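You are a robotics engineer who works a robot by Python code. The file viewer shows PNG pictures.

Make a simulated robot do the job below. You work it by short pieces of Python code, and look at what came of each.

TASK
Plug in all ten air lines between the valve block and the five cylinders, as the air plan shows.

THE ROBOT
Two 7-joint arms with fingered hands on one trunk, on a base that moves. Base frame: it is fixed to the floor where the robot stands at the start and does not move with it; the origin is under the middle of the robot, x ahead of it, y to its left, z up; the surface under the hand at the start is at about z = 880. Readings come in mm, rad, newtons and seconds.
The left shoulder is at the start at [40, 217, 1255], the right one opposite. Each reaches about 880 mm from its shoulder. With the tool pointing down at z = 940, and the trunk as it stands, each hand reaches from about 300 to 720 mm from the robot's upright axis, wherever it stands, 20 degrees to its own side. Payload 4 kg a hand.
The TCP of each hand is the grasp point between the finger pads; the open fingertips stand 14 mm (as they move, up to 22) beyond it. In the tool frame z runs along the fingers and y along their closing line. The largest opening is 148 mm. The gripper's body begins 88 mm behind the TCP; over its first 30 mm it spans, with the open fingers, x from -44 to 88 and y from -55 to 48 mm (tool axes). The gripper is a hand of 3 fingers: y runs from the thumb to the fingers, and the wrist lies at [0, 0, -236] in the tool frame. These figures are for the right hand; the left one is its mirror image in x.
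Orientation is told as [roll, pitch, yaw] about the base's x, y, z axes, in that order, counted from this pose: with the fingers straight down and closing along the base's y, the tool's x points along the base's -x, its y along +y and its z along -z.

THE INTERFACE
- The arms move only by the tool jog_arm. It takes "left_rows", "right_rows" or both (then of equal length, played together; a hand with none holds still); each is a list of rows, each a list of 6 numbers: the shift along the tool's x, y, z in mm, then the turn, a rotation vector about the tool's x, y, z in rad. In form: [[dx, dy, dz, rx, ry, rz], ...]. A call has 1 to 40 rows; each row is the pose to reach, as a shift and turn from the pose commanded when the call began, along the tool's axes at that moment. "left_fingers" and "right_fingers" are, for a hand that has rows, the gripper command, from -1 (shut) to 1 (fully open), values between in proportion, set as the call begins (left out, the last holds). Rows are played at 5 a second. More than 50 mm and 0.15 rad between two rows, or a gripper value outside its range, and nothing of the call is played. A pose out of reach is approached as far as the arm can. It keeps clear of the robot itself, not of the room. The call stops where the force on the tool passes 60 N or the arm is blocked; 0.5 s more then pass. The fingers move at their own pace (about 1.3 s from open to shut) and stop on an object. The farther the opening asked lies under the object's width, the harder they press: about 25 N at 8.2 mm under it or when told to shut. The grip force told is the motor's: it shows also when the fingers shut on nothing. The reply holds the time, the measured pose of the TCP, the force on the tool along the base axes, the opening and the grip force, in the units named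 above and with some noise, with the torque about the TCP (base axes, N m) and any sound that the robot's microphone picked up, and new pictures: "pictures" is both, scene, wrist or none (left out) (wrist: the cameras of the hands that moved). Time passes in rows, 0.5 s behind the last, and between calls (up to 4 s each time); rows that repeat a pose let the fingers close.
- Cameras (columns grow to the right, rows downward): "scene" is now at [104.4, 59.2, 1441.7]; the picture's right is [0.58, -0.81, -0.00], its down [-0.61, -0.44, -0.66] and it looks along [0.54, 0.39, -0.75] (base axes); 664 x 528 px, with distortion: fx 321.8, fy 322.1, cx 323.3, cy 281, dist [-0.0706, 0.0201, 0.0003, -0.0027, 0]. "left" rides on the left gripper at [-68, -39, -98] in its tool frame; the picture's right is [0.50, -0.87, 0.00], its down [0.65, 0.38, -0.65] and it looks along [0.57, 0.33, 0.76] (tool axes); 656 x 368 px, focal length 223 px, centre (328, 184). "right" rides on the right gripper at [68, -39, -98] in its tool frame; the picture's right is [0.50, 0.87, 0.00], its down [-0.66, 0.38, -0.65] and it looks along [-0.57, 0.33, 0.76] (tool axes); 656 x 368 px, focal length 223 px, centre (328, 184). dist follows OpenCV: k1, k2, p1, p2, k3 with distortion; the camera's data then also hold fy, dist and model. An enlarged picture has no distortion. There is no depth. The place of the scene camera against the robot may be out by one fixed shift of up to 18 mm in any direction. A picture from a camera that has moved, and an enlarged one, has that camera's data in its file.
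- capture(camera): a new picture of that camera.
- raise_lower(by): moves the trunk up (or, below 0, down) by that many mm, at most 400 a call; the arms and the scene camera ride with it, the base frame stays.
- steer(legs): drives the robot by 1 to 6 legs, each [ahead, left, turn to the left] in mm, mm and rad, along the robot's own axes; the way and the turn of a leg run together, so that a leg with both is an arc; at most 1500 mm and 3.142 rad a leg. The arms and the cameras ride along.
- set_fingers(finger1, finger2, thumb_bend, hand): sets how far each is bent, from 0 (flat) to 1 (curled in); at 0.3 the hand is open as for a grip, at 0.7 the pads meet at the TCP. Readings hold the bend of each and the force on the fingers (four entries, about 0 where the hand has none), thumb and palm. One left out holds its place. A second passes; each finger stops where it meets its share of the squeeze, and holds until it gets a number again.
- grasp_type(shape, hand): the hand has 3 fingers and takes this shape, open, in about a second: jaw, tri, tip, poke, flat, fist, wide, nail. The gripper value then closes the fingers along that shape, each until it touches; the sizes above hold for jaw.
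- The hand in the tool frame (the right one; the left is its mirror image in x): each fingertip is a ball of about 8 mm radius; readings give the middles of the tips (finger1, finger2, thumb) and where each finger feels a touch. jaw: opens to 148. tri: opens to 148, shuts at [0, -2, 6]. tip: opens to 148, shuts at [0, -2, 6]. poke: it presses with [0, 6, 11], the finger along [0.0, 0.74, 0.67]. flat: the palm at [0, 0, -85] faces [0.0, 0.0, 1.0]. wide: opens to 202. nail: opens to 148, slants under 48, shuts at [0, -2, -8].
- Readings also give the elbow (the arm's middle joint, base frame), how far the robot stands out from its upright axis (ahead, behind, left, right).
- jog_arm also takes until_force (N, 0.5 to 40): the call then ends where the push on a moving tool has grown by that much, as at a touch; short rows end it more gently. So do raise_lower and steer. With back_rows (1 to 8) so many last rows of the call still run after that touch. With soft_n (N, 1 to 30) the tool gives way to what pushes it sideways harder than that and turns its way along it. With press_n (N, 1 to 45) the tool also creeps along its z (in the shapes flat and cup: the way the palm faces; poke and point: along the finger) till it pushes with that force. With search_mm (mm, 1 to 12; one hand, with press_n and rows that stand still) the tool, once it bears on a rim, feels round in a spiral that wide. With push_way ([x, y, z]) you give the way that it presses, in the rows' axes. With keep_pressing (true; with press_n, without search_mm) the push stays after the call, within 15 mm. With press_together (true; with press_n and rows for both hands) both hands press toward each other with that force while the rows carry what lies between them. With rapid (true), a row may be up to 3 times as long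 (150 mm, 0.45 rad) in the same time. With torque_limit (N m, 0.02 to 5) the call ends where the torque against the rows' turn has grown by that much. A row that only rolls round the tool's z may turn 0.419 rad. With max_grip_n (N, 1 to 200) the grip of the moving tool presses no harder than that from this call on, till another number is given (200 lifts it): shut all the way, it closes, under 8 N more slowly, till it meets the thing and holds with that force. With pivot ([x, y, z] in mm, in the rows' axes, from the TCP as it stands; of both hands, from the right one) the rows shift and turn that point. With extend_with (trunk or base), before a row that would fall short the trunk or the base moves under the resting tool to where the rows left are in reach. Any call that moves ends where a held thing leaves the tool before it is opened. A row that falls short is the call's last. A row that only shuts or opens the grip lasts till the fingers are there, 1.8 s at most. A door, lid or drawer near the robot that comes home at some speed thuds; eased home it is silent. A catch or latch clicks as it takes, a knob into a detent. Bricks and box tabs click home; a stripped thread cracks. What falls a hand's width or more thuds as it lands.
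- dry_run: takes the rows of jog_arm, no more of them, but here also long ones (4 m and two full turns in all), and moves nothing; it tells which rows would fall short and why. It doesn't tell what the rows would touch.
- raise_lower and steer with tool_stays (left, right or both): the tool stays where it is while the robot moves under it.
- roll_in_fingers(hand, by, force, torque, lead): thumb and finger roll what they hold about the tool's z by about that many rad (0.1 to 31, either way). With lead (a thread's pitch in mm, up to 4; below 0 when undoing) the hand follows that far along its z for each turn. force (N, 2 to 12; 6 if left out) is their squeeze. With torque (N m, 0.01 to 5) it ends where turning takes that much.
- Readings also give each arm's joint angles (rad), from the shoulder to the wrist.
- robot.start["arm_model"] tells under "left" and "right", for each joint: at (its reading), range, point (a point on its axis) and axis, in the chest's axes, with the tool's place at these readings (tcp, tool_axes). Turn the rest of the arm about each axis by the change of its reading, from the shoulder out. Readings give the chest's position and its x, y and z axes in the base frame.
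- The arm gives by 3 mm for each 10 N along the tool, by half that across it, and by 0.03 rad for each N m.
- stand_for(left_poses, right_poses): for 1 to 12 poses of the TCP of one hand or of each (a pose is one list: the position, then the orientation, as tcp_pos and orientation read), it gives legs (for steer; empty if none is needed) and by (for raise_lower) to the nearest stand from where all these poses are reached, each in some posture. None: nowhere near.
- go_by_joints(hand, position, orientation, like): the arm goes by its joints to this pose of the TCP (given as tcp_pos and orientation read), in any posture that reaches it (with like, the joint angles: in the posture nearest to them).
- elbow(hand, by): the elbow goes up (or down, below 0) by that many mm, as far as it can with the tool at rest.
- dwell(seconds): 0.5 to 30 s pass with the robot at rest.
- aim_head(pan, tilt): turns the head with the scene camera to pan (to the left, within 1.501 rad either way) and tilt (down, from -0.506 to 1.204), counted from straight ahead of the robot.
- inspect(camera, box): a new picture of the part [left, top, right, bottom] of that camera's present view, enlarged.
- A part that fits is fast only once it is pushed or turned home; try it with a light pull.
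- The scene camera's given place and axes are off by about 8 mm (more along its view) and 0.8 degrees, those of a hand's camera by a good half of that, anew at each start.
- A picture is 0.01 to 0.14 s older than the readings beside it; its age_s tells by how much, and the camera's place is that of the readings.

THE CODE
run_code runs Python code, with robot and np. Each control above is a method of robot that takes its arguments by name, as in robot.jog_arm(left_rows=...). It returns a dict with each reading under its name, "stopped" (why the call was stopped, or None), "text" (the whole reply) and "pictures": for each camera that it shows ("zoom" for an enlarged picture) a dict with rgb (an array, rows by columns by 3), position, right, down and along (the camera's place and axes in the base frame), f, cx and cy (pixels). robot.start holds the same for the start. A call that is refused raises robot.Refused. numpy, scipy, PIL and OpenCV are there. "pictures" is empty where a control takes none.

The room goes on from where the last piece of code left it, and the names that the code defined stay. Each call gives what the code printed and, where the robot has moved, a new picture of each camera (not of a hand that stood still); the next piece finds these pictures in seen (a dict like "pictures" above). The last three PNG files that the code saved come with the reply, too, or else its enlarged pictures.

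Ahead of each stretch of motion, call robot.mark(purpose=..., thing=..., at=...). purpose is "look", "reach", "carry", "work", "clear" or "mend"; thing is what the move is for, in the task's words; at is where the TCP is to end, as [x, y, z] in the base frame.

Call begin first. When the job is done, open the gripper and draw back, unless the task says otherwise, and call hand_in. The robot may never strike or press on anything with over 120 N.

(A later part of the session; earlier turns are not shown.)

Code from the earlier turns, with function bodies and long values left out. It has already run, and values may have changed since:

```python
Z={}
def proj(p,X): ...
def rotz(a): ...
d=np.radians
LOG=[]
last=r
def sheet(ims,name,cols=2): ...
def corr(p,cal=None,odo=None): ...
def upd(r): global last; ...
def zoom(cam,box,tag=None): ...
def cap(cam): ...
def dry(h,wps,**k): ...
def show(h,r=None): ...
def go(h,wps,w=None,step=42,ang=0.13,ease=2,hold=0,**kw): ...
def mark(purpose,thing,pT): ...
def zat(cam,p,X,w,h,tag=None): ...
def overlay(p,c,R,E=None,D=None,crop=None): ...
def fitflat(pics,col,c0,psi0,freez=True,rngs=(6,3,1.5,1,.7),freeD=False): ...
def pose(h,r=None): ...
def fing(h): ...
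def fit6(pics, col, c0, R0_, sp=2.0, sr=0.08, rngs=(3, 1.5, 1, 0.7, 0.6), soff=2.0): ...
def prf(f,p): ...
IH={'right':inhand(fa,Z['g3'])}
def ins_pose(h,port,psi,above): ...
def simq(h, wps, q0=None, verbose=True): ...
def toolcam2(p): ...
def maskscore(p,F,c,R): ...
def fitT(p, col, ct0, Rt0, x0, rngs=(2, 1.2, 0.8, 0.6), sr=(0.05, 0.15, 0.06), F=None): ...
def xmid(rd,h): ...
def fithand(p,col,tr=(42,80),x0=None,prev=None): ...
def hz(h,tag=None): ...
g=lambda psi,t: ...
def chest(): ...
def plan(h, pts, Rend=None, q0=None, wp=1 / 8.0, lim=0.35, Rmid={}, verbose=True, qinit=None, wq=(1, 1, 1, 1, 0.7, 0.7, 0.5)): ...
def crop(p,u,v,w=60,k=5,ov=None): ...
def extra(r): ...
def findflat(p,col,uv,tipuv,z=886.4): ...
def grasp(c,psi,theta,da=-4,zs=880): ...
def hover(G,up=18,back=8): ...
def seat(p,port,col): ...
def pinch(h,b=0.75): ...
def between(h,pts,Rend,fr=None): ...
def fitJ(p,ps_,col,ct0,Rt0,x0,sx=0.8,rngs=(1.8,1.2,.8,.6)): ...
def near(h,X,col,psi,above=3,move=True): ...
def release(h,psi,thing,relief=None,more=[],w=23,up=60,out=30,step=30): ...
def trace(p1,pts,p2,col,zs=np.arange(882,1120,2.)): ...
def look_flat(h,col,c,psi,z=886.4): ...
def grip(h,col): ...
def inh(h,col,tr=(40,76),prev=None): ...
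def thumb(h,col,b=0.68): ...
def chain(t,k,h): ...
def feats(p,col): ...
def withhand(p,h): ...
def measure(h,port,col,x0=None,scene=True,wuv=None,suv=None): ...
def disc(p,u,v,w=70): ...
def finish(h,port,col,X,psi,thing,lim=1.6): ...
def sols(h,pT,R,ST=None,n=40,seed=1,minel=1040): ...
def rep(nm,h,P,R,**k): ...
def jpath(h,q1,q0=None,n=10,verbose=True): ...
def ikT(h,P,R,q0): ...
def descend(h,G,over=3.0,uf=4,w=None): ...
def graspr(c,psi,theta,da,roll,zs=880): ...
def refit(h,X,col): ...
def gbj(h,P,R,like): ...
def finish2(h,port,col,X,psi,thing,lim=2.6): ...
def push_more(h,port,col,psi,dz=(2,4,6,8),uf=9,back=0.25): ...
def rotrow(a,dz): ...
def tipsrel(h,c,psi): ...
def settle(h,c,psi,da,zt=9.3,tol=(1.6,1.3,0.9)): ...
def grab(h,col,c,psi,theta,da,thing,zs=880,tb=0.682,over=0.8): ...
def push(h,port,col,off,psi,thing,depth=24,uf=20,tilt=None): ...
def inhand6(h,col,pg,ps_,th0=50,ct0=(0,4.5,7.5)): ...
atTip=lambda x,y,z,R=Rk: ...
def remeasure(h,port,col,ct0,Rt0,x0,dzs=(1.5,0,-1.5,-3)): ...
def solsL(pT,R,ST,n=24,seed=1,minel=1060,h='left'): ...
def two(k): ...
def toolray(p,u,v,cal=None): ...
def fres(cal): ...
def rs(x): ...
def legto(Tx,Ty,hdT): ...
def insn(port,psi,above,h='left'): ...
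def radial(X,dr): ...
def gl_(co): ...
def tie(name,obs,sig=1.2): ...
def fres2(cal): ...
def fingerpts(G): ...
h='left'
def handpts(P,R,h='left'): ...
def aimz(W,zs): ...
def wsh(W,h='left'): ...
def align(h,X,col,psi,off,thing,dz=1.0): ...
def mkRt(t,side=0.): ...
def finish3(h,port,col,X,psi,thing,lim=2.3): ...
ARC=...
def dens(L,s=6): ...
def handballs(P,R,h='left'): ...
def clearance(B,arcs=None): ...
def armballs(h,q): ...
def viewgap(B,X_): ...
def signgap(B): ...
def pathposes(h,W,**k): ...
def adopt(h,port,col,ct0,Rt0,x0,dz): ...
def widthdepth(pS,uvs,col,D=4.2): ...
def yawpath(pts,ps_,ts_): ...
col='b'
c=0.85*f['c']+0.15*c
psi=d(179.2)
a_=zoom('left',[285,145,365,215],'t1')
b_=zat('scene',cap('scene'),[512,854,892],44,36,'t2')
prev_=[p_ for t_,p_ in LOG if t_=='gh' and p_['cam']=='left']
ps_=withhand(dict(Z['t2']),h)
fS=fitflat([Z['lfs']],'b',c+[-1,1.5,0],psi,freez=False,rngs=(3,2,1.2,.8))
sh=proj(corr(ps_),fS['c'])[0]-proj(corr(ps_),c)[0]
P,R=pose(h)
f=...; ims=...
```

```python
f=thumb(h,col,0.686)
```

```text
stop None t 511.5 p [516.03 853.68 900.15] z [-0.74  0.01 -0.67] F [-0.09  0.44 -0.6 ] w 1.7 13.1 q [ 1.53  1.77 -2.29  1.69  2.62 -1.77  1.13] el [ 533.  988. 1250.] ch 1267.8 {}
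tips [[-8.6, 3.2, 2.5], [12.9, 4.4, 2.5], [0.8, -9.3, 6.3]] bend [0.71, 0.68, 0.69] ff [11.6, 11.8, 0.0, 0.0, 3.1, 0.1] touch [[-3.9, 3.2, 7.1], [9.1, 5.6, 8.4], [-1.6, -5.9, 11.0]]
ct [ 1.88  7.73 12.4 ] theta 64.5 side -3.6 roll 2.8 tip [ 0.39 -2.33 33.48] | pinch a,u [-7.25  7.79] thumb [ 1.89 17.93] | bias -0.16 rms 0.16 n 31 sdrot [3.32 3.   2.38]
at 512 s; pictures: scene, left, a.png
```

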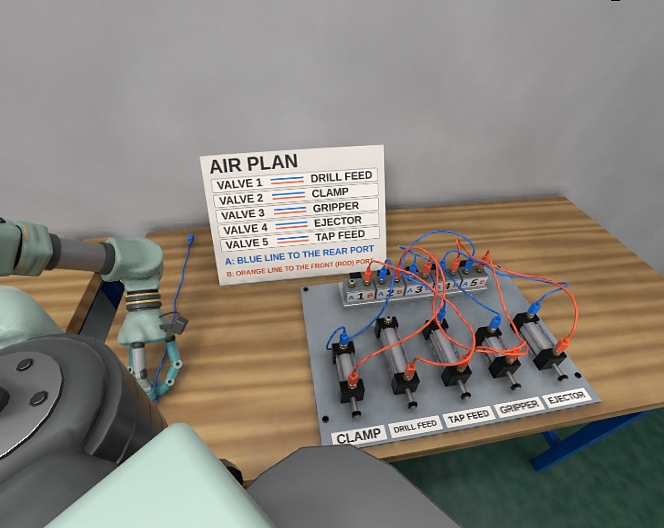

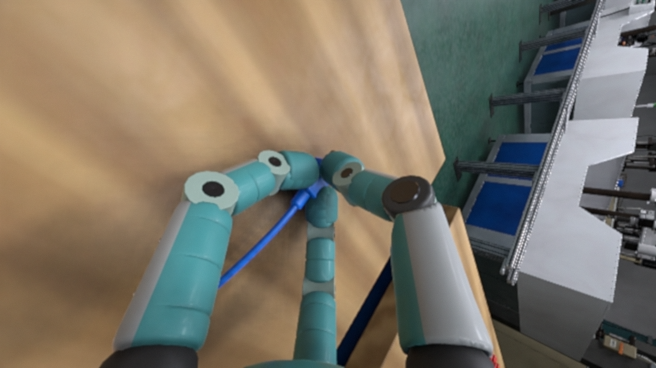

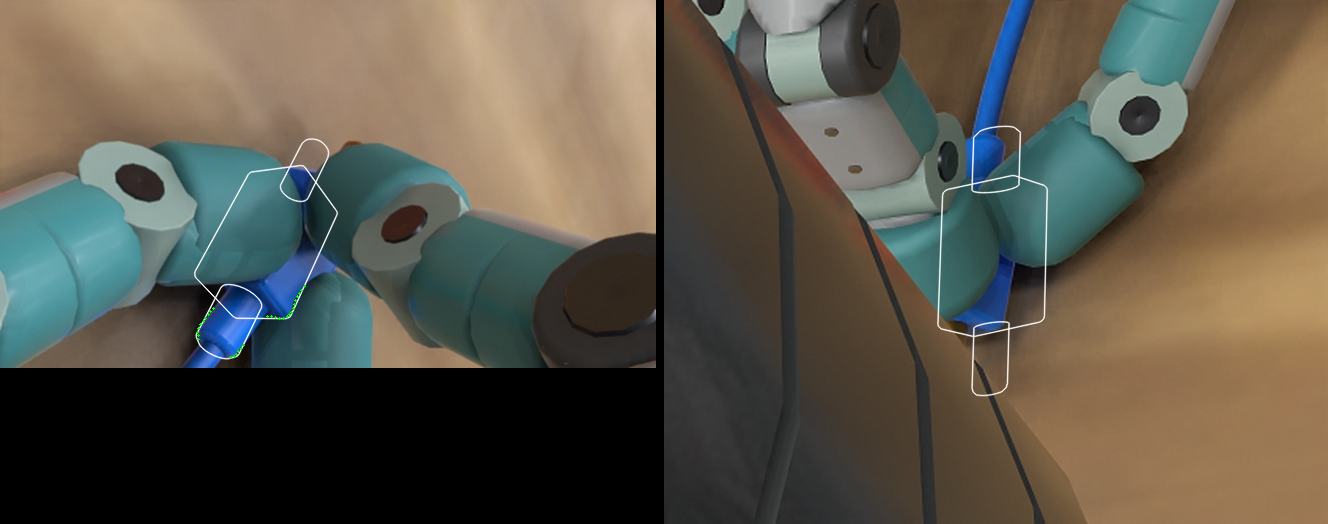

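```python
a_=zoom('left',[285,145,365,215],'t1');b_=zat('scene',cap('scene'),[512,854,892],44,36,'t2');ps_=withhand(dict(b_),h);ps_['cx']+=sh[0];ps_['cy']+=sh[1]
P,R=pose(h);ims=[]
for ct0,th0 in(((2.5,5,11),50),((3.5,6,12.5),47)):
    f=fit6([a_,ps_],col,P+R@np.array(ct0,float),R@mkRt(th0,0),sp=3,sr=0.2,rngs=(2.5,2,1.2,.8,.6),soff=0.4)
    ct=R.T@(f['c']-P);Rt=R.T@f['R'];tp=np.array(last[h+'_fingertips'])
    print('c',f['c'],'ct',ct,'axis',f['R'][:,0],'up',f['R'][:,2],'tips',[(Rt.T@(t_-ct)).round(1) for t_ in tp],'touch',[(Rt.T@(t_-ct)).round(1) for t_ in last[h+'_touch']],f['n'],f['rms'])
    ims+=[overlay(a_,f['c'],f['R'],f['Es'][0]),overlay(ps_,f['cs'][1],f['R'],f['Es'][1])]
sheet(ims[:2]+[a_,b_],'a.png')
```

```text
c [510.01 858.3  885.99] ct [ 4.58  6.45 13.98] axis [-0.99 -0.13  0.04] up [ 0.09 -0.45  0.89] tips [array([-4.1,  7.7, 15.5]), array([ -7.9, -10.8,   5.1]), array([ 6. , -4.9, 16.2])] touch [array([-1.5,  4.6, 10.3]), array([-4. , -5.6,  2.2]), array([ 7.3, -0.3, 12.1])] [47, 32] 0.4187101124646047
c [509.86 859.02 882.9 ] ct [ 5.3   8.63 16.16] axis [-0.99 -0.13 -0.08] up [-0.04 -0.29  0.96] tips [array([-5.5, 10.4, 16.4]), array([-9.2, -9.5,  9.3]), array([ 3.7, -2.1, 20.5])] touch [array([-2.5,  6.3, 12.2]), array([-4.8, -5.1,  5.9]), array([ 5.7,  1.6, 15.8])] [44, 15] 0.20130036364552487
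at 512 s; pictures: a.png
```

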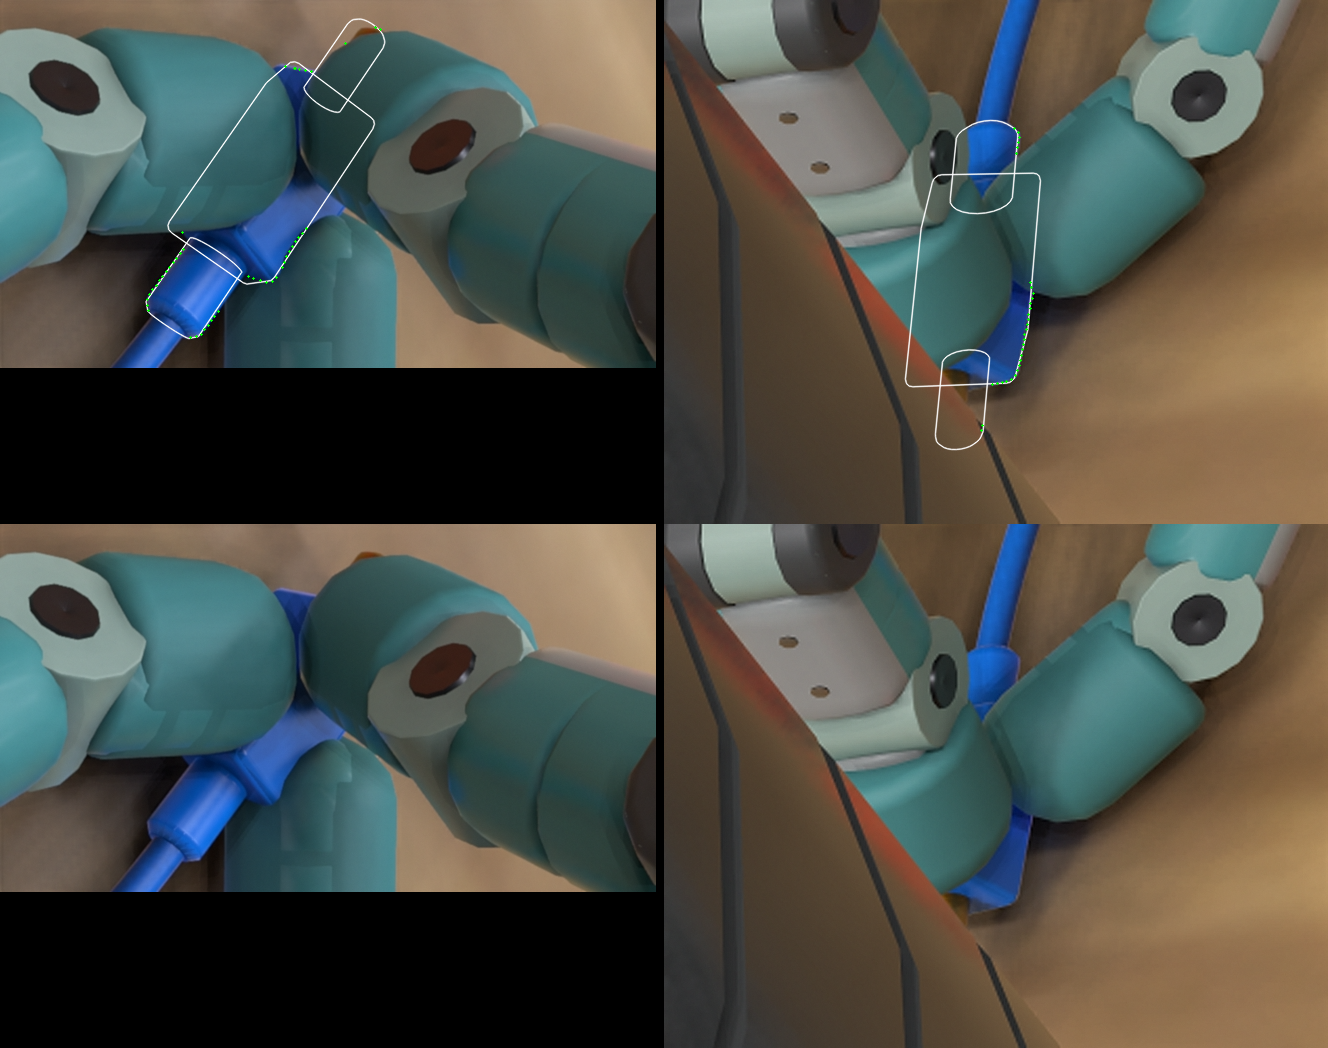

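```python
P,R=pose(h);mark('mend','last blue air line, near plug',P)
v=rotz(psi)@np.array([1.5,0,0.6]);row=[float(x) for x in np.r_[R.T@v,0,0,0]]
upd(robot.jog_arm(left_rows=[[0.]*6,row],left_fingers=-1+2*25/148));show(h);fing(h)
f=look_flat(h,col,c,psi);print(tipsrel(h,f['c'],f['psi']))
```

```text
stop None t 512.5 p [515.27 853.94 900.51] z [-0.74  0.01 -0.67] F [ 0.56 -0.25  0.4 ] w 25.7 0.1 q [ 1.53  1.77 -2.28  1.7   2.62 -1.77  1.14] el [ 535.  993. 1250.] ch 1267.8 {}
tips [[-15.8, 7.6, 4.5], [18.8, 8.7, 4.6], [-0.2, -20.6, 5.4]] bend [0.66, 0.64, 0.64] ff [0.0, 0.0, 0.1, 0.1, 0.1, 0.1] touch None
plug [511.8  856.64 886.39] psi 179.1 rms 0.17 [104] moved [0.55 2.4 ]
[[ -5.51  19.23   9.44]
 [ -5.42 -13.89   9.35]]
at 512 s; pictures: scene, left, a.png
```

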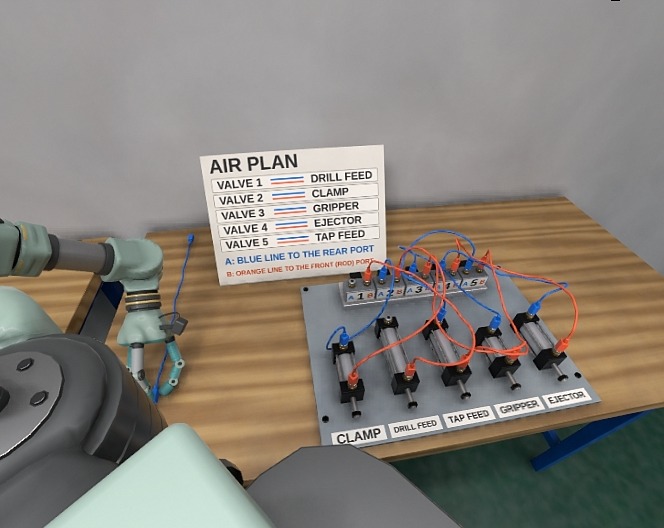

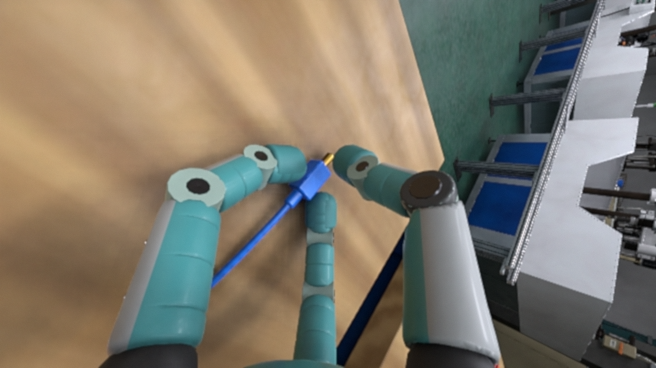

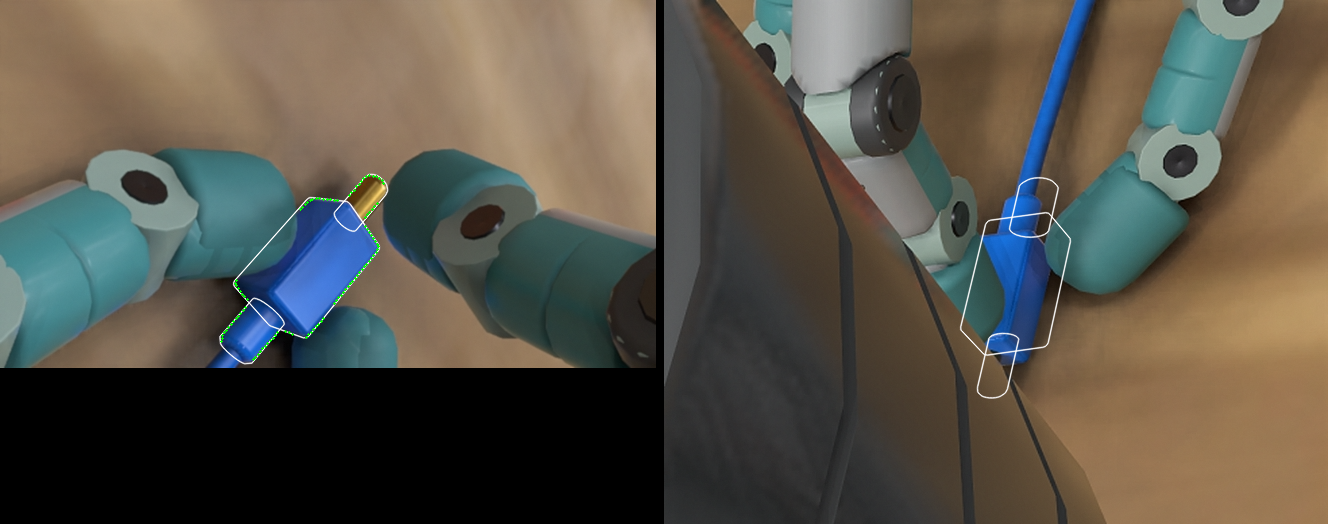

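```python
r_=robot.capture(camera='left');print({k_:v_ for k_,v_ in r_.items() if k_.startswith('left_') and ('tips' in k_ or 'bend' in k_ or 'pos' in k_)})
pn=hz(h,'t3');fn=fitflat([pn],'b',f['c'],f['psi'],freez=True,rngs=(2,1.2,.8));print('now',fn['c'],fn['rms'],fn['n'])
fo_=fitflat([Z['t']],'o',np.array([481.8,720.8,886.4]),d(108),freez=True,rngs=(3,2,1.2,.8));print('o4N',fo_['c'],fo_['rms'],fo_['n'])
lfs=[p_ for t_,p_ in LOG if t_=='lf' and p_['cam']=='left']
for p_,col_,c_,ps__ in((lfs[1],'o',[675.2,670.1],70.3),(lfs[2],'b',[734.9,603.3],1),(lfs[3],'o',[873.3,821.2],-1),(lfs[5],'b',[511.1,854.2],179)):
    f_=fitflat([p_],col_,np.r_[c_,886.4],d(ps__),freez=True,rngs=(2,1.2,.8));print(col_,f_['c'])
fS2=fitflat([Z['lfs']],'b',c+[-3,3,0],psi,freez=False,rngs=(3,2,1.2,.8));print('scene',fS2['c'],fS2['n'],'before',fS['c'])
sheet([overlay(pn,fn['c'],fn['R'],fn['Es'][0]),Z['t'],overlay(Z['lfs'],fS2['c'],fS2['R'],fS2['Es'][0])],'a.png')
```

```text
{}
now [511.07 857.7  884.71] 0.10501126654282292 [105]
o4N [482.68 722.11 884.53] 0.1182453881480402 [124]
o [676.56 670.51 884.25]
b [735.91 601.77 883.7 ]
o [874.11 820.12 884.39]
b [510.26 855.16 884.64]
scene [508.91 859.7  886.4 ] [70] before [509.75 856.34 886.39]
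at 512 s; pictures: a.png
```

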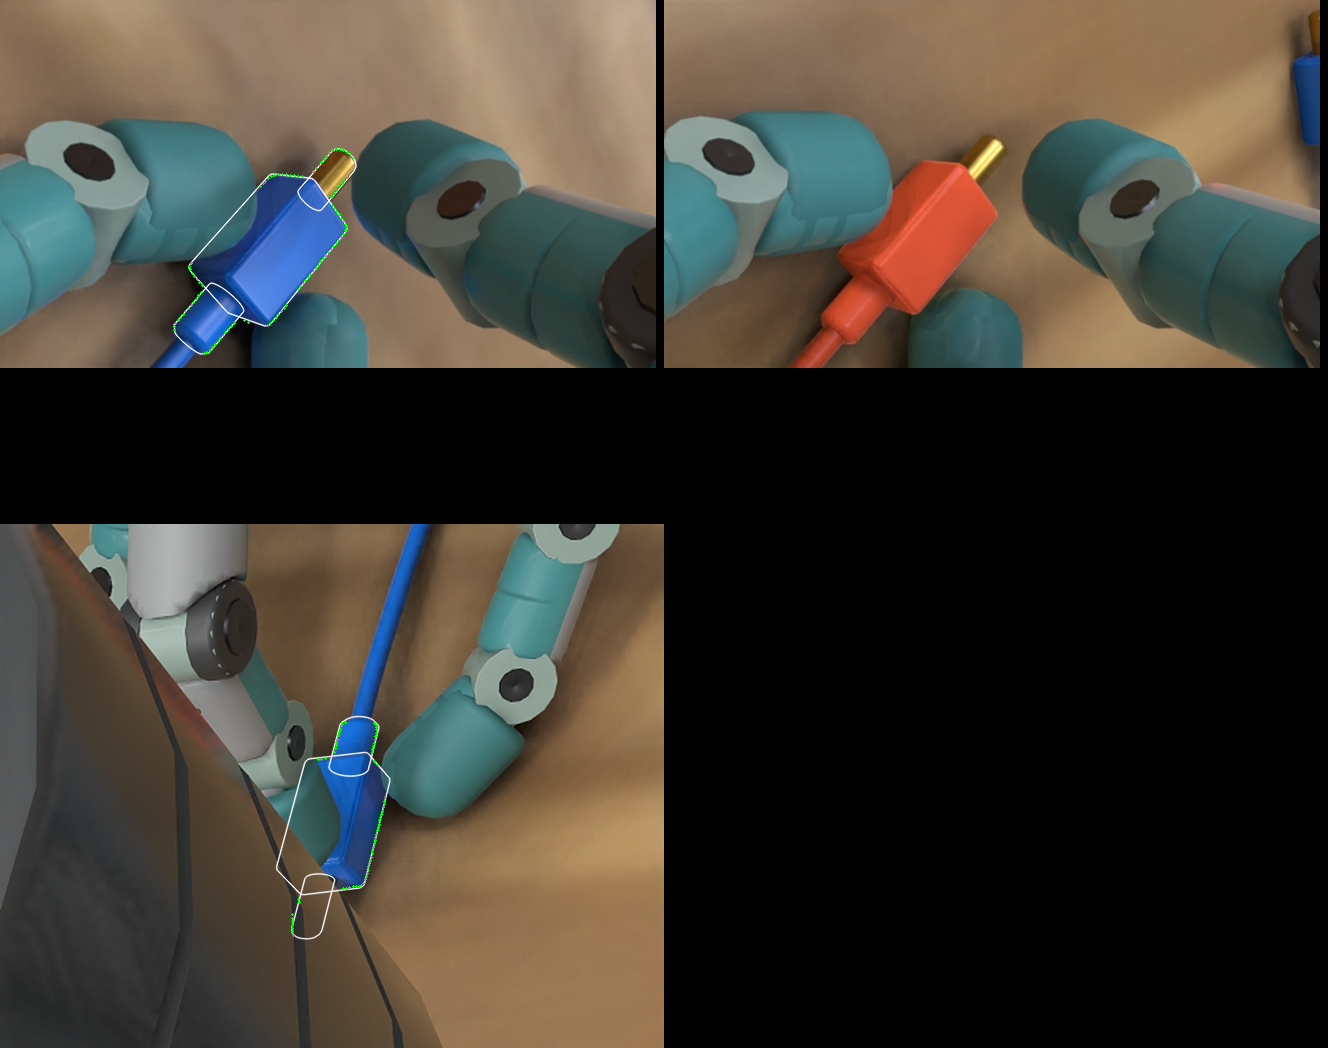

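```python
c=np.array([511.6,856.9,886.4]);psi=f['psi'];t=tipsrel(h,c,psi);print(t)
P,R=pose(h);v=rotz(psi)@(np.array([-5.2,0,9.0])-t.mean(0));print(v)
mark('mend','last blue air line, near plug',P+v)
upd(robot.jog_arm(left_rows=[[float(x) for x in np.r_[R.T@v,0,0,0]]]));fing(h);t=tipsrel(h,c,psi);print(t)
if max(last[h+'_finger forces'][:2])<0.3 and abs(t.mean(0)[1])<1.5:
    pinch(h,0.9);f=inh(h,col)
```

```text
[[ -5.71  19.49   9.44]
 [ -5.62 -13.64   9.35]]
[-0.42  2.93 -0.39]
tips [[-17.6, 9.8, 6.2], [17.9, 9.5, 6.2], [-0.2, -20.6, 5.4]] bend [0.63, 0.63, 0.64] ff [0.1, 0.0, 0.0, 0.0, 0.1, 0.1] touch None
[[ -4.3   18.77   8.08]
 [ -4.2  -16.23   7.91]]
stop None t 514.2 p [513.43 855.64 899.5 ] z [-0.74  0.01 -0.67] F [ 0.14 -0.24  0.1 ] w 10.6 11.9 q [ 1.53  1.77 -2.3   1.68  2.61 -1.75  1.11] el [ 535.  989. 1254.] ch 1270.6 {}
tips [[-10.7, 2.7, 1.9], [11.7, 2.1, 3.2], [-0.2, -20.6, 5.4]] bend [0.7, 0.7, 0.64] ff [11.7, 11.6, 0.0, 0.0, 0.1, 0.0] touch [[-5.8, 2.3, 2.4], [6.9, 2.6, 3.6], None]
ct [0.05 1.76 8.39] theta 44.8 side 0.9 roll -2.9 tip [  0.42 -14.84  24.87] | pinch a,u [-4.56  3.66] thumb [13.76 17.87] | bias -0.13 rms 0.19 n 81 sdrot [1.56 0.84 0.47]
at 514 s; pictures: scene, left, a.png
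```

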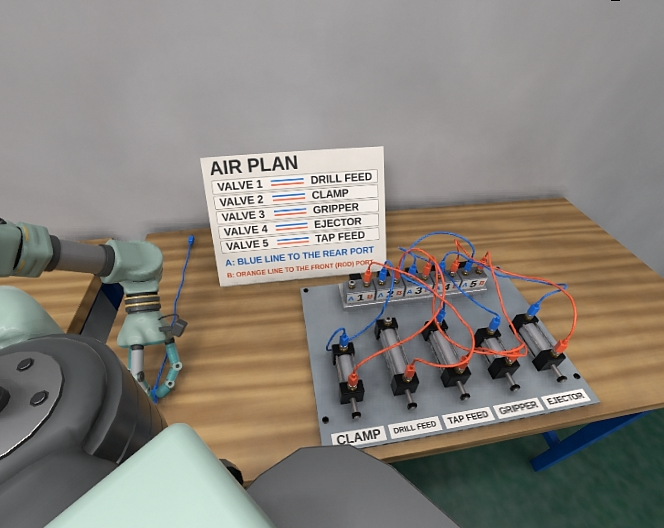

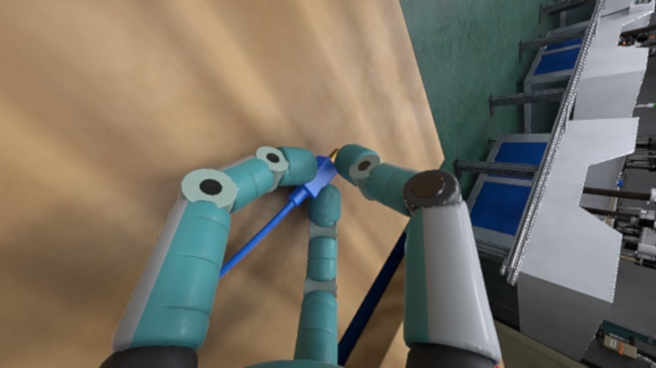

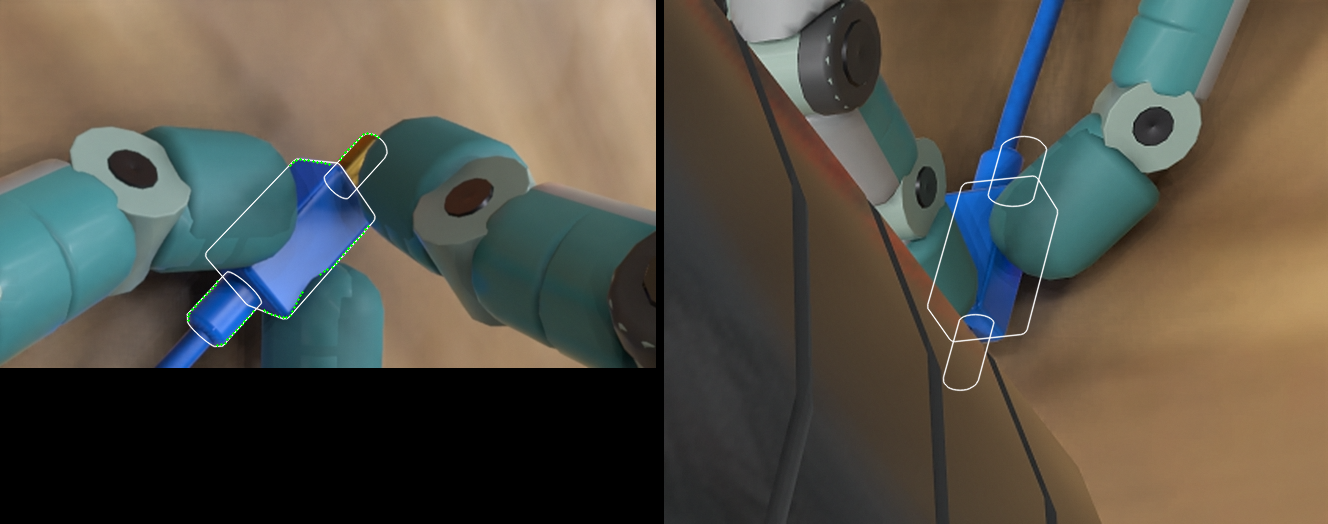

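```python
f=thumb(h,col,0.686)
ARC['clO']=[(451,498,975),(449,491,996),(449,478,1018),(451,450,1032),(465,413,1034),(482,377,1036),(502,350,1034),(523,330,1046),(600,320,1070),(660,340,1050),(678,348,1010)]
ARC['drO']=[(678,414,975),(675,412,1005),(652,399,1024),(554,362,1070),(528,313,1034)]
ARC['clB']=[(531,497,975),(526,505,998),(535,520,960),(545,525,890),(590,420,908),(598,396,928),(604,388,960),(613,379,975),(660,370,1012),(677,378,995)]
psiI=d(62);E=ins_pose(h,'drR',psiI,17);print(E[0],E[1][:,2]);print(clearance(handballs(*ins_pose(h,'drR',psiI,-10))))
P,R=pose(h)
pts=[P+[-2,-6,40],np.array([520,770,995.]),np.array([555,640,1030.]),np.array([585,520,1030.]),E[0]+[8,45,12]]
W=yawpath(pts,[177,150,105,72,63],[47,35,5,-24,-36])+[E];dry(h,W);simq(h,W);wsh(W)
for x_ in pathposes(h,W)[-10:]: print(x_[0].round(),sorted((v_,k_) for k_,v_ in clearance(handballs(*x_)).items())[:2])
```

```text
stop None t 515.1 p [513.42 855.64 899.5 ] z [-0.74  0.01 -0.67] F [-0.02  0.73 -0.4 ] w 3.6 12.7 q [ 1.53  1.77 -2.3   1.68  2.61 -1.75  1.11] el [ 535.  989. 1254.] ch 1270.6 {}
tips [[-11.8, 2.5, 2.0], [11.6, 4.0, 3.1], [1.1, -10.7, 5.2]] bend [0.7, 0.69, 0.69] ff [11.8, 11.8, 0.0, 0.0, 2.1, 0.0] touch [[-6.3, 2.9, 1.8], [6.6, 4.8, 3.4], [0.4, -5.8, 10.2]]
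ct [0.02 4.15 9.03] theta 50.7 side 0.1 roll -1.5 tip [  0.08 -10.66  27.14] | pinch a,u [-4.45  4.8 ] thumb [ 6.44 13.89] | bias -0.10 rms 0.20 n 61 sdrot [1.81 0.74 0.43]
[578.47 404.32 989.57] [-0.31 -0.55 -0.77]
{'clO': (61, 'fR'), 'clB': (3, 'fR'), 'grO': (73, 'fR'), 'taB': (21, 'fR'), 'plugs': (100, 'cam'), 'p2': (143, 'fL'), 'p3': (23, 'cam'), 'drO': (9, 'fR')}
24 every row is in reach
left fingertips at the last pose, as now bent (base frame): [[444.0, 538.0, 989.0], [467.0, 531.0, 989.0], [458.0, 543.0, 977.0]]
True [ 1.53  1.78 -2.25  1.71  2.62 -1.81  1.18] [ 531.  992. 1255.]
True [ 1.51  1.82 -2.12  1.79  2.65 -1.92  1.3 ] [ 521. 1002. 1260.]
True [ 1.5   1.83 -2.02  1.9   2.63 -2.    1.39] [ 521. 1002. 1263.]
True [ 1.51  1.79 -1.94  1.99  2.62 -2.05  1.46] [ 530.  994. 1264.]
True [ 1.52  1.74 -1.89  2.07  2.61 -2.09  1.52] [ 545.  979. 1264.]
True [ 1.53  1.68 -1.85  2.13  2.6  -2.12  1.57] [ 560.  962. 1264.]
True [ 1.56  1.65 -1.82  2.19  2.58 -2.13  1.56] [ 568.  952. 1264.]
True [ 1.59  1.62 -1.79  2.23  2.55 -2.13  1.54] [ 575.  943. 1265.]
True [ 1.61  1.59 -1.77  2.27  2.52 -2.12  1.5 ] [ 581.  934. 1267.]
True [ 1.63  1.56 -1.75  2.31  2.48 -2.11  1.45] [ 587.  925. 1269.]
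True [ 1.65  1.53 -1.73  2.34  2.43 -2.08  1.39] [ 593.  916. 1270.]
True [ 1.66  1.5  -1.72  2.36  2.37 -2.05  1.31] [ 597.  908. 1272.]
True [ 1.66  1.48 -1.7   2.38  2.3  -2.01  1.23] [ 602.  901. 1274.]
True [ 1.65  1.47 -1.68  2.39  2.22 -1.94  1.11] [ 604.  897. 1274.]
True [ 1.63  1.48 -1.66  2.37  2.15 -1.83  0.94] [ 602.  899. 1273.]
True [ 1.61  1.49 -1.65  2.35  2.09 -1.72  0.76] [ 601.  902. 1272.]
True [ 1.59  1.49 -1.64  2.31  2.04 -1.6   0.58] [ 600.  903. 1271.]
True [ 1.57  1.48 -1.63  2.27  2.   -1.48  0.4 ] [ 601.  902. 1270.]
True [ 1.55  1.47 -1.63  2.23  1.98 -1.37  0.22] [ 604.  896. 1269.]
True [ 1.52  1.44 -1.62  2.17  1.98 -1.25  0.04] [ 609.  886. 1266.]
True [ 1.46  1.38 -1.63  2.08  2.   -1.09 -0.17] [ 617.  867. 1259.]
True [ 1.39  1.29 -1.63  1.96  2.06 -0.96 -0.38] [ 627.  839. 1247.]
True [ 1.37  1.23 -1.63  1.91  2.07 -0.92 -0.43] [ 633.  817. 1240.]
True [ 1.36  1.19 -1.62  1.89  2.08 -0.9  -0.45] [ 635.  805. 1236.]
[511. 850. 939.] [-0.73  0.04 -0.68] wr-sh 450.0
[520. 770. 995.] [-0.5   0.29 -0.82] wr-sh 364.0
[ 555.  640. 1030.] [-0.02  0.08 -1.  ] wr-sh 297.0
[ 585.  520. 1030.] [-0.13 -0.39 -0.91] wr-sh 351.0
[ 586.  449. 1002.] [-0.27 -0.52 -0.81] wr-sh 404.0
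[578. 404. 990.] [-0.31 -0.55 -0.77] wr-sh 427.0
[ 563.  615. 1030.] [((90, 'fL'), 'clB'), ((96, 'fL'), 'p3')]
[ 569.  598. 1030.] [((79, 'fL'), 'clB'), ((84, 'fL'), 'p3')]
[ 575.  580. 1030.] [((68, 'fL'), 'clB'), ((72, 'fL'), 'p3')]
[ 580.  560. 1030.] [((58, 'fL'), 'clB'), ((61, 'fL'), 'p3')]
[ 584.  538. 1030.] [((49, 'fL'), 'clB'), ((49, 'fL'), 'p3')]
[ 585.  513. 1029.] [((39, 'fL'), 'p3'), ((42, 'fL'), 'clB')]
[ 586.  479. 1015.] [((32, 'fL'), 'p3'), ((39, 'fL'), 'clB')]
[586. 443. 999.] [((27, 'fR'), 'drO'), ((44, 'fL'), 'p3')]
[582. 417. 993.] [((5, 'fR'), 'drO'), ((21, 'fR'), 'taB')]
[578. 404. 990.] [((-5, 'fR'), 'drO'), ((9, 'fR'), 'taB')]
at 515 s; pictures: scene, left, a.png
```

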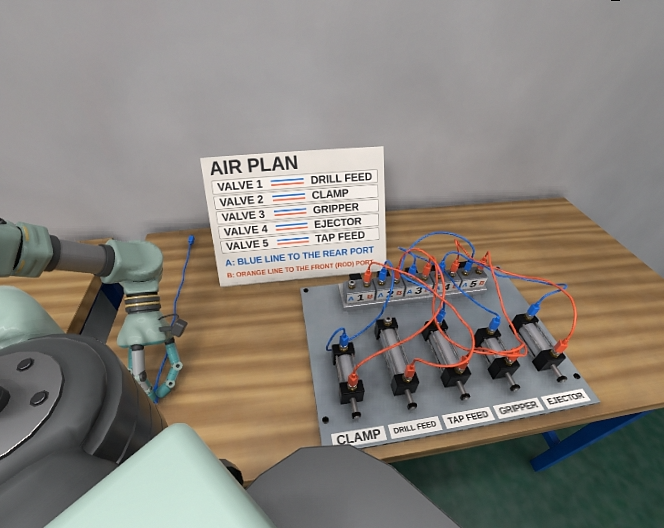

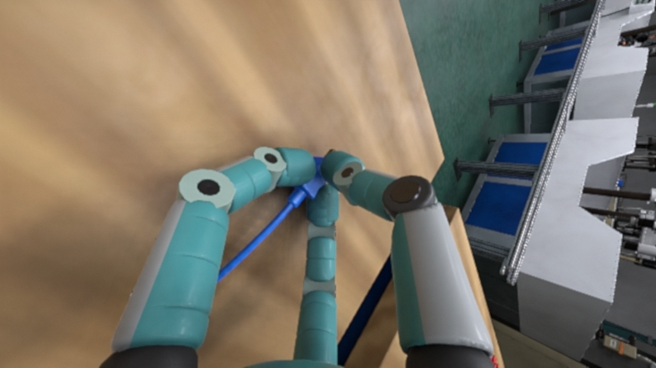

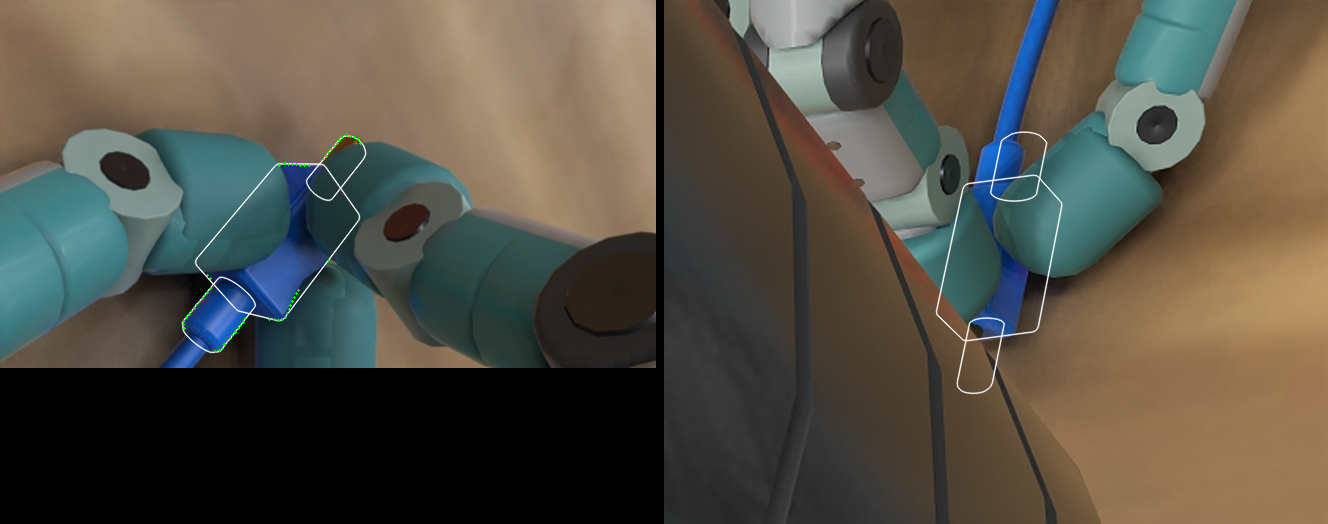

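```python
pts=[P+[-8,-5,38],np.array([450,760,980.]),np.array([412,640,1010.]),np.array([480,580,1035.]),np.array([572,515,1032.]),E[0]+[8,45,12],E[0]]
W=aimz(between(h,pts,E[1],fr=[0.02,0.2,0.45,0.68,0.92,1,1]),[None,(180,48),(187,50),(205,40),(232,35),None,None]);dry(h,W);simq(h,W);wsh(W)
for x_ in pathposes(h,W)[-14:]: print(x_[0].round(),sorted((v_,k_) for k_,v_ in clearance(handballs(*x_)).items())[:2])
```

```text
24 every row is in reach
left fingertips at the last pose, as now bent (base frame): [[444.0, 538.0, 989.0], [467.0, 531.0, 989.0], [458.0, 543.0, 977.0]]
True [ 1.53  1.79 -2.25  1.72  2.62 -1.81  1.16] [ 529.  994. 1255.]
True [ 1.52  1.85 -2.14  1.81  2.64 -1.9   1.26] [ 514. 1008. 1260.]
True [ 1.53  1.87 -2.09  1.91  2.66 -1.93  1.25] [ 508. 1013. 1260.]
True [ 1.57  1.85 -2.08  2.03  2.66 -1.88  1.24] [ 514. 1008. 1257.]
True [ 1.61  1.81 -2.1   2.12  2.66 -1.82  1.21] [ 526.  997. 1254.]
True [ 1.65  1.77 -2.12  2.17  2.65 -1.74  1.15] [ 537.  986. 1252.]
True [ 1.69  1.71 -2.14  2.22  2.63 -1.65  1.06] [ 551.  972. 1252.]
True [ 1.72  1.65 -2.17  2.25  2.62 -1.55  0.96] [ 566.  954. 1254.]
True [ 1.74  1.59 -2.18  2.26  2.61 -1.46  0.84] [ 580.  936. 1258.]
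True [ 1.75  1.54 -2.18  2.27  2.62 -1.4   0.72] [ 589.  922. 1261.]
True [ 1.77  1.53 -2.15  2.29  2.58 -1.37  0.67] [ 591.  919. 1264.]
True [ 1.8   1.53 -2.12  2.28  2.56 -1.37  0.59] [ 592.  918. 1266.]
True [ 1.82  1.53 -2.09  2.26  2.55 -1.38  0.5 ] [ 592.  918. 1267.]
True [ 1.84  1.53 -2.07  2.23  2.54 -1.37  0.39] [ 592.  918. 1268.]
True [ 1.84  1.53 -2.06  2.2   2.51 -1.35  0.27] [ 593.  916. 1270.]
True [ 1.85  1.51 -2.05  2.17  2.47 -1.32  0.17] [ 595.  912. 1272.]
True [ 1.85  1.5  -2.03  2.14  2.44 -1.3   0.05] [ 597.  909. 1273.]
True [ 1.85  1.49 -2.02  2.1   2.4  -1.26 -0.08] [ 599.  905. 1274.]
True [ 1.84  1.47 -2.01  2.06  2.35 -1.21 -0.21] [ 602.  899. 1276.]
True [ 1.82  1.45 -2.01  2.04  2.3  -1.12 -0.33] [ 607.  891. 1277.]
True [ 1.75  1.37 -2.01  1.99  2.25 -0.96 -0.5 ] [ 618.  866. 1277.]
True [ 1.68  1.28 -2.01  1.93  2.2  -0.81 -0.61] [ 629.  835. 1273.]
True [ 1.66  1.2  -2.01  1.9   2.18 -0.76 -0.59] [ 636.  808. 1273.]
True [ 1.65  1.17 -2.02  1.88  2.16 -0.74 -0.57] [ 639.  794. 1273.]
[505. 851. 937.] [-0.73  0.01 -0.68] wr-sh 447.0
[450. 760. 980.] [-0.74  0.   -0.67] wr-sh 368.0
[ 412.  640. 1010.] [-0.76 -0.09 -0.64] wr-sh 333.0
[ 480.  580. 1035.] [-0.58 -0.27 -0.77] wr-sh 348.0
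[ 572.  515. 1032.] [-0.35 -0.45 -0.82] wr-sh 389.0
[ 586.  449. 1002.] [-0.31 -0.55 -0.77] wr-sh 414.0
[578. 404. 990.] [-0.31 -0.55 -0.77] wr-sh 427.0
[ 418.  624. 1017.] [((110, 'fL'), 'clO'), ((111, 'fL'), 'plugs')]
[ 430.  612. 1024.] [((100, 'fR'), 'clB'), ((100, 'fR'), 'plugs')]
[ 447.  601. 1030.] [((86, 'fR'), 'clB'), ((93, 'fR'), 'plugs')]
[ 465.  590. 1034.] [((73, 'fR'), 'clB'), ((81, 'fR'), 'p3')]
[ 482.  579. 1035.] [((58, 'fR'), 'clB'), ((66, 'fR'), 'p3')]
[ 500.  567. 1035.] [((47, 'fR'), 'clB'), ((53, 'fR'), 'p3')]
[ 521.  557. 1035.] [((41, 'fR'), 'clB'), ((46, 'fR'), 'p3')]
[ 541.  546. 1034.] [((38, 'fR'), 'clB'), ((40, 'fR'), 'p3')]
[ 560.  532. 1033.] [((37, 'fL'), 'clB'), ((39, 'fL'), 'p3')]
[ 573.  513. 1032.] [((34, 'fL'), 'p3'), ((37, 'fL'), 'clB')]
[ 583.  480. 1016.] [((31, 'fL'), 'p3'), ((39, 'fL'), 'clB')]
[586. 443. 999.] [((28, 'fR'), 'drO'), ((43, 'fL'), 'p3')]
[582. 417. 992.] [((5, 'fR'), 'drO'), ((21, 'fR'), 'taB')]
[578. 404. 990.] [((-5, 'fR'), 'drO'), ((9, 'fR'), 'taB')]
at 515 s; pictures: scene
```

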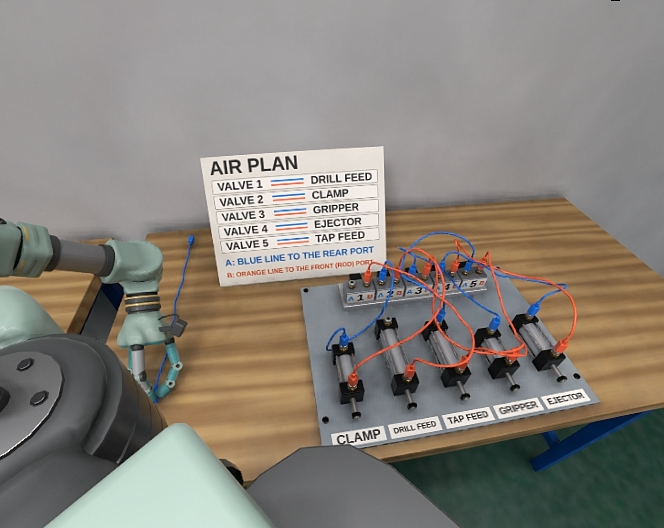

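```python
pts=[P+[-8,-5,38],np.array([445,750,980.]),np.array([402,618,1008.]),np.array([480,572,1038.]),np.array([572,515,1032.]),E[0]+[8,45,12],E[0]]
Wall=aimz(between(h,pts,E[1],fr=[0.02,0.2,0.45,0.68,0.92,1,1]),[None,(180,48),(187,50),(205,40),(232,35),None,None]);r=dry(h,Wall)
if 'every row' in r['text']:
    mark('carry','last blue air line to the drill feed rear port',E[0]);go(h,Wall[:5]);fing(h)
```

```text
24 every row is in reach
left fingertips at the last pose, as now bent (base frame): [[444.0, 538.0, 989.0], [467.0, 531.0, 989.0], [458.0, 543.0, 977.0]]
stop None t 520.0 p [ 571.96  516.61 1031.5 ] z [-0.35 -0.45 -0.82] F [-0.25 -0.56  0.  ] w 3.1 12.4 q [ 1.6   1.48 -1.76  2.07  2.29 -1.18 -0.28] el [ 604.  897. 1270.] ch 1271.3 {}
tips [[-12.4, 3.8, 2.1], [11.6, 4.0, 3.1], [-0.1, -10.3, 5.9]] bend [0.7, 0.69, 0.69] ff [11.4, 11.8, 0.0, 0.1, 1.7, 0.0] touch [[-5.7, 4.4, 2.5], [6.8, 3.9, 3.7], [-0.1, -5.4, 10.1]]
at 520 s; pictures: scene, left
```

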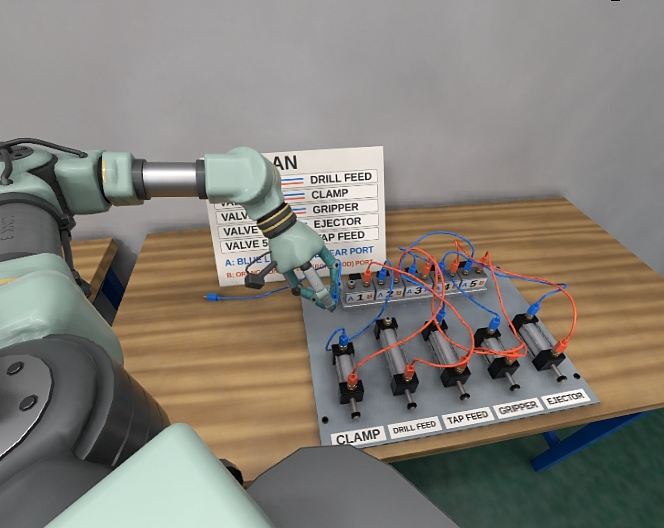

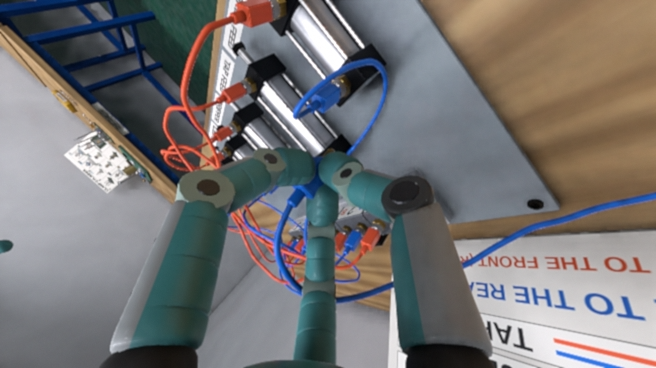

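```python
IH0=IH[h]
go(h,Wall[5:],hold=1);fing(h)
X=measure(h,'drR',col,x0=-0.5)
```

```text
stop None t 522.0 p [579.07 402.91 989.24] z [-0.31 -0.55 -0.77] F [ 0.03  0.1  -0.1 ] w 3.2 12.6 q [ 1.55  1.2  -1.87  1.91  2.11 -0.8  -0.5 ] el [ 635.  804. 1260.] ch 1269.6 {}
tips [[-12.4, 3.8, 2.1], [11.6, 4.0, 3.1], [-0.1, -10.3, 5.9]] bend [0.7, 0.69, 0.69] ff [11.5, 11.7, 0.0, 0.0, 1.6, 0.0] touch [[-6.3, 3.9, 2.3], [7.0, 3.8, 3.5], [0.1, -6.1, 9.9]]
ct [-0.49  5.31  9.05] theta 55.6 side -1.0 roll 4.6 tip [-0.9  -7.9  28.35] | pinch a,u [-4.52  4.79] thumb [ 6.21 14.65] | bias -0.28 rms 0.15 n 45 sdrot [2.97 0.98 0.66]
wrist hole [ 1.06 -0.98  0.  ] scene hole [0.08 0.21 0.  ] tri [ 0.65 -0.12  0.09] [0.6, 0.6]
joint ct [-0.53  4.18  8.2 ] tip [ -0.82 -10.28  26.59] n 58 44 rms 0.09
port [ 1.03 -0.35  0.45] tip-port [-1.23 -0.65 16.92] axis [-0.02 -0.01 -1.  ]
at 522 s; pictures: scene, left, a.png
```

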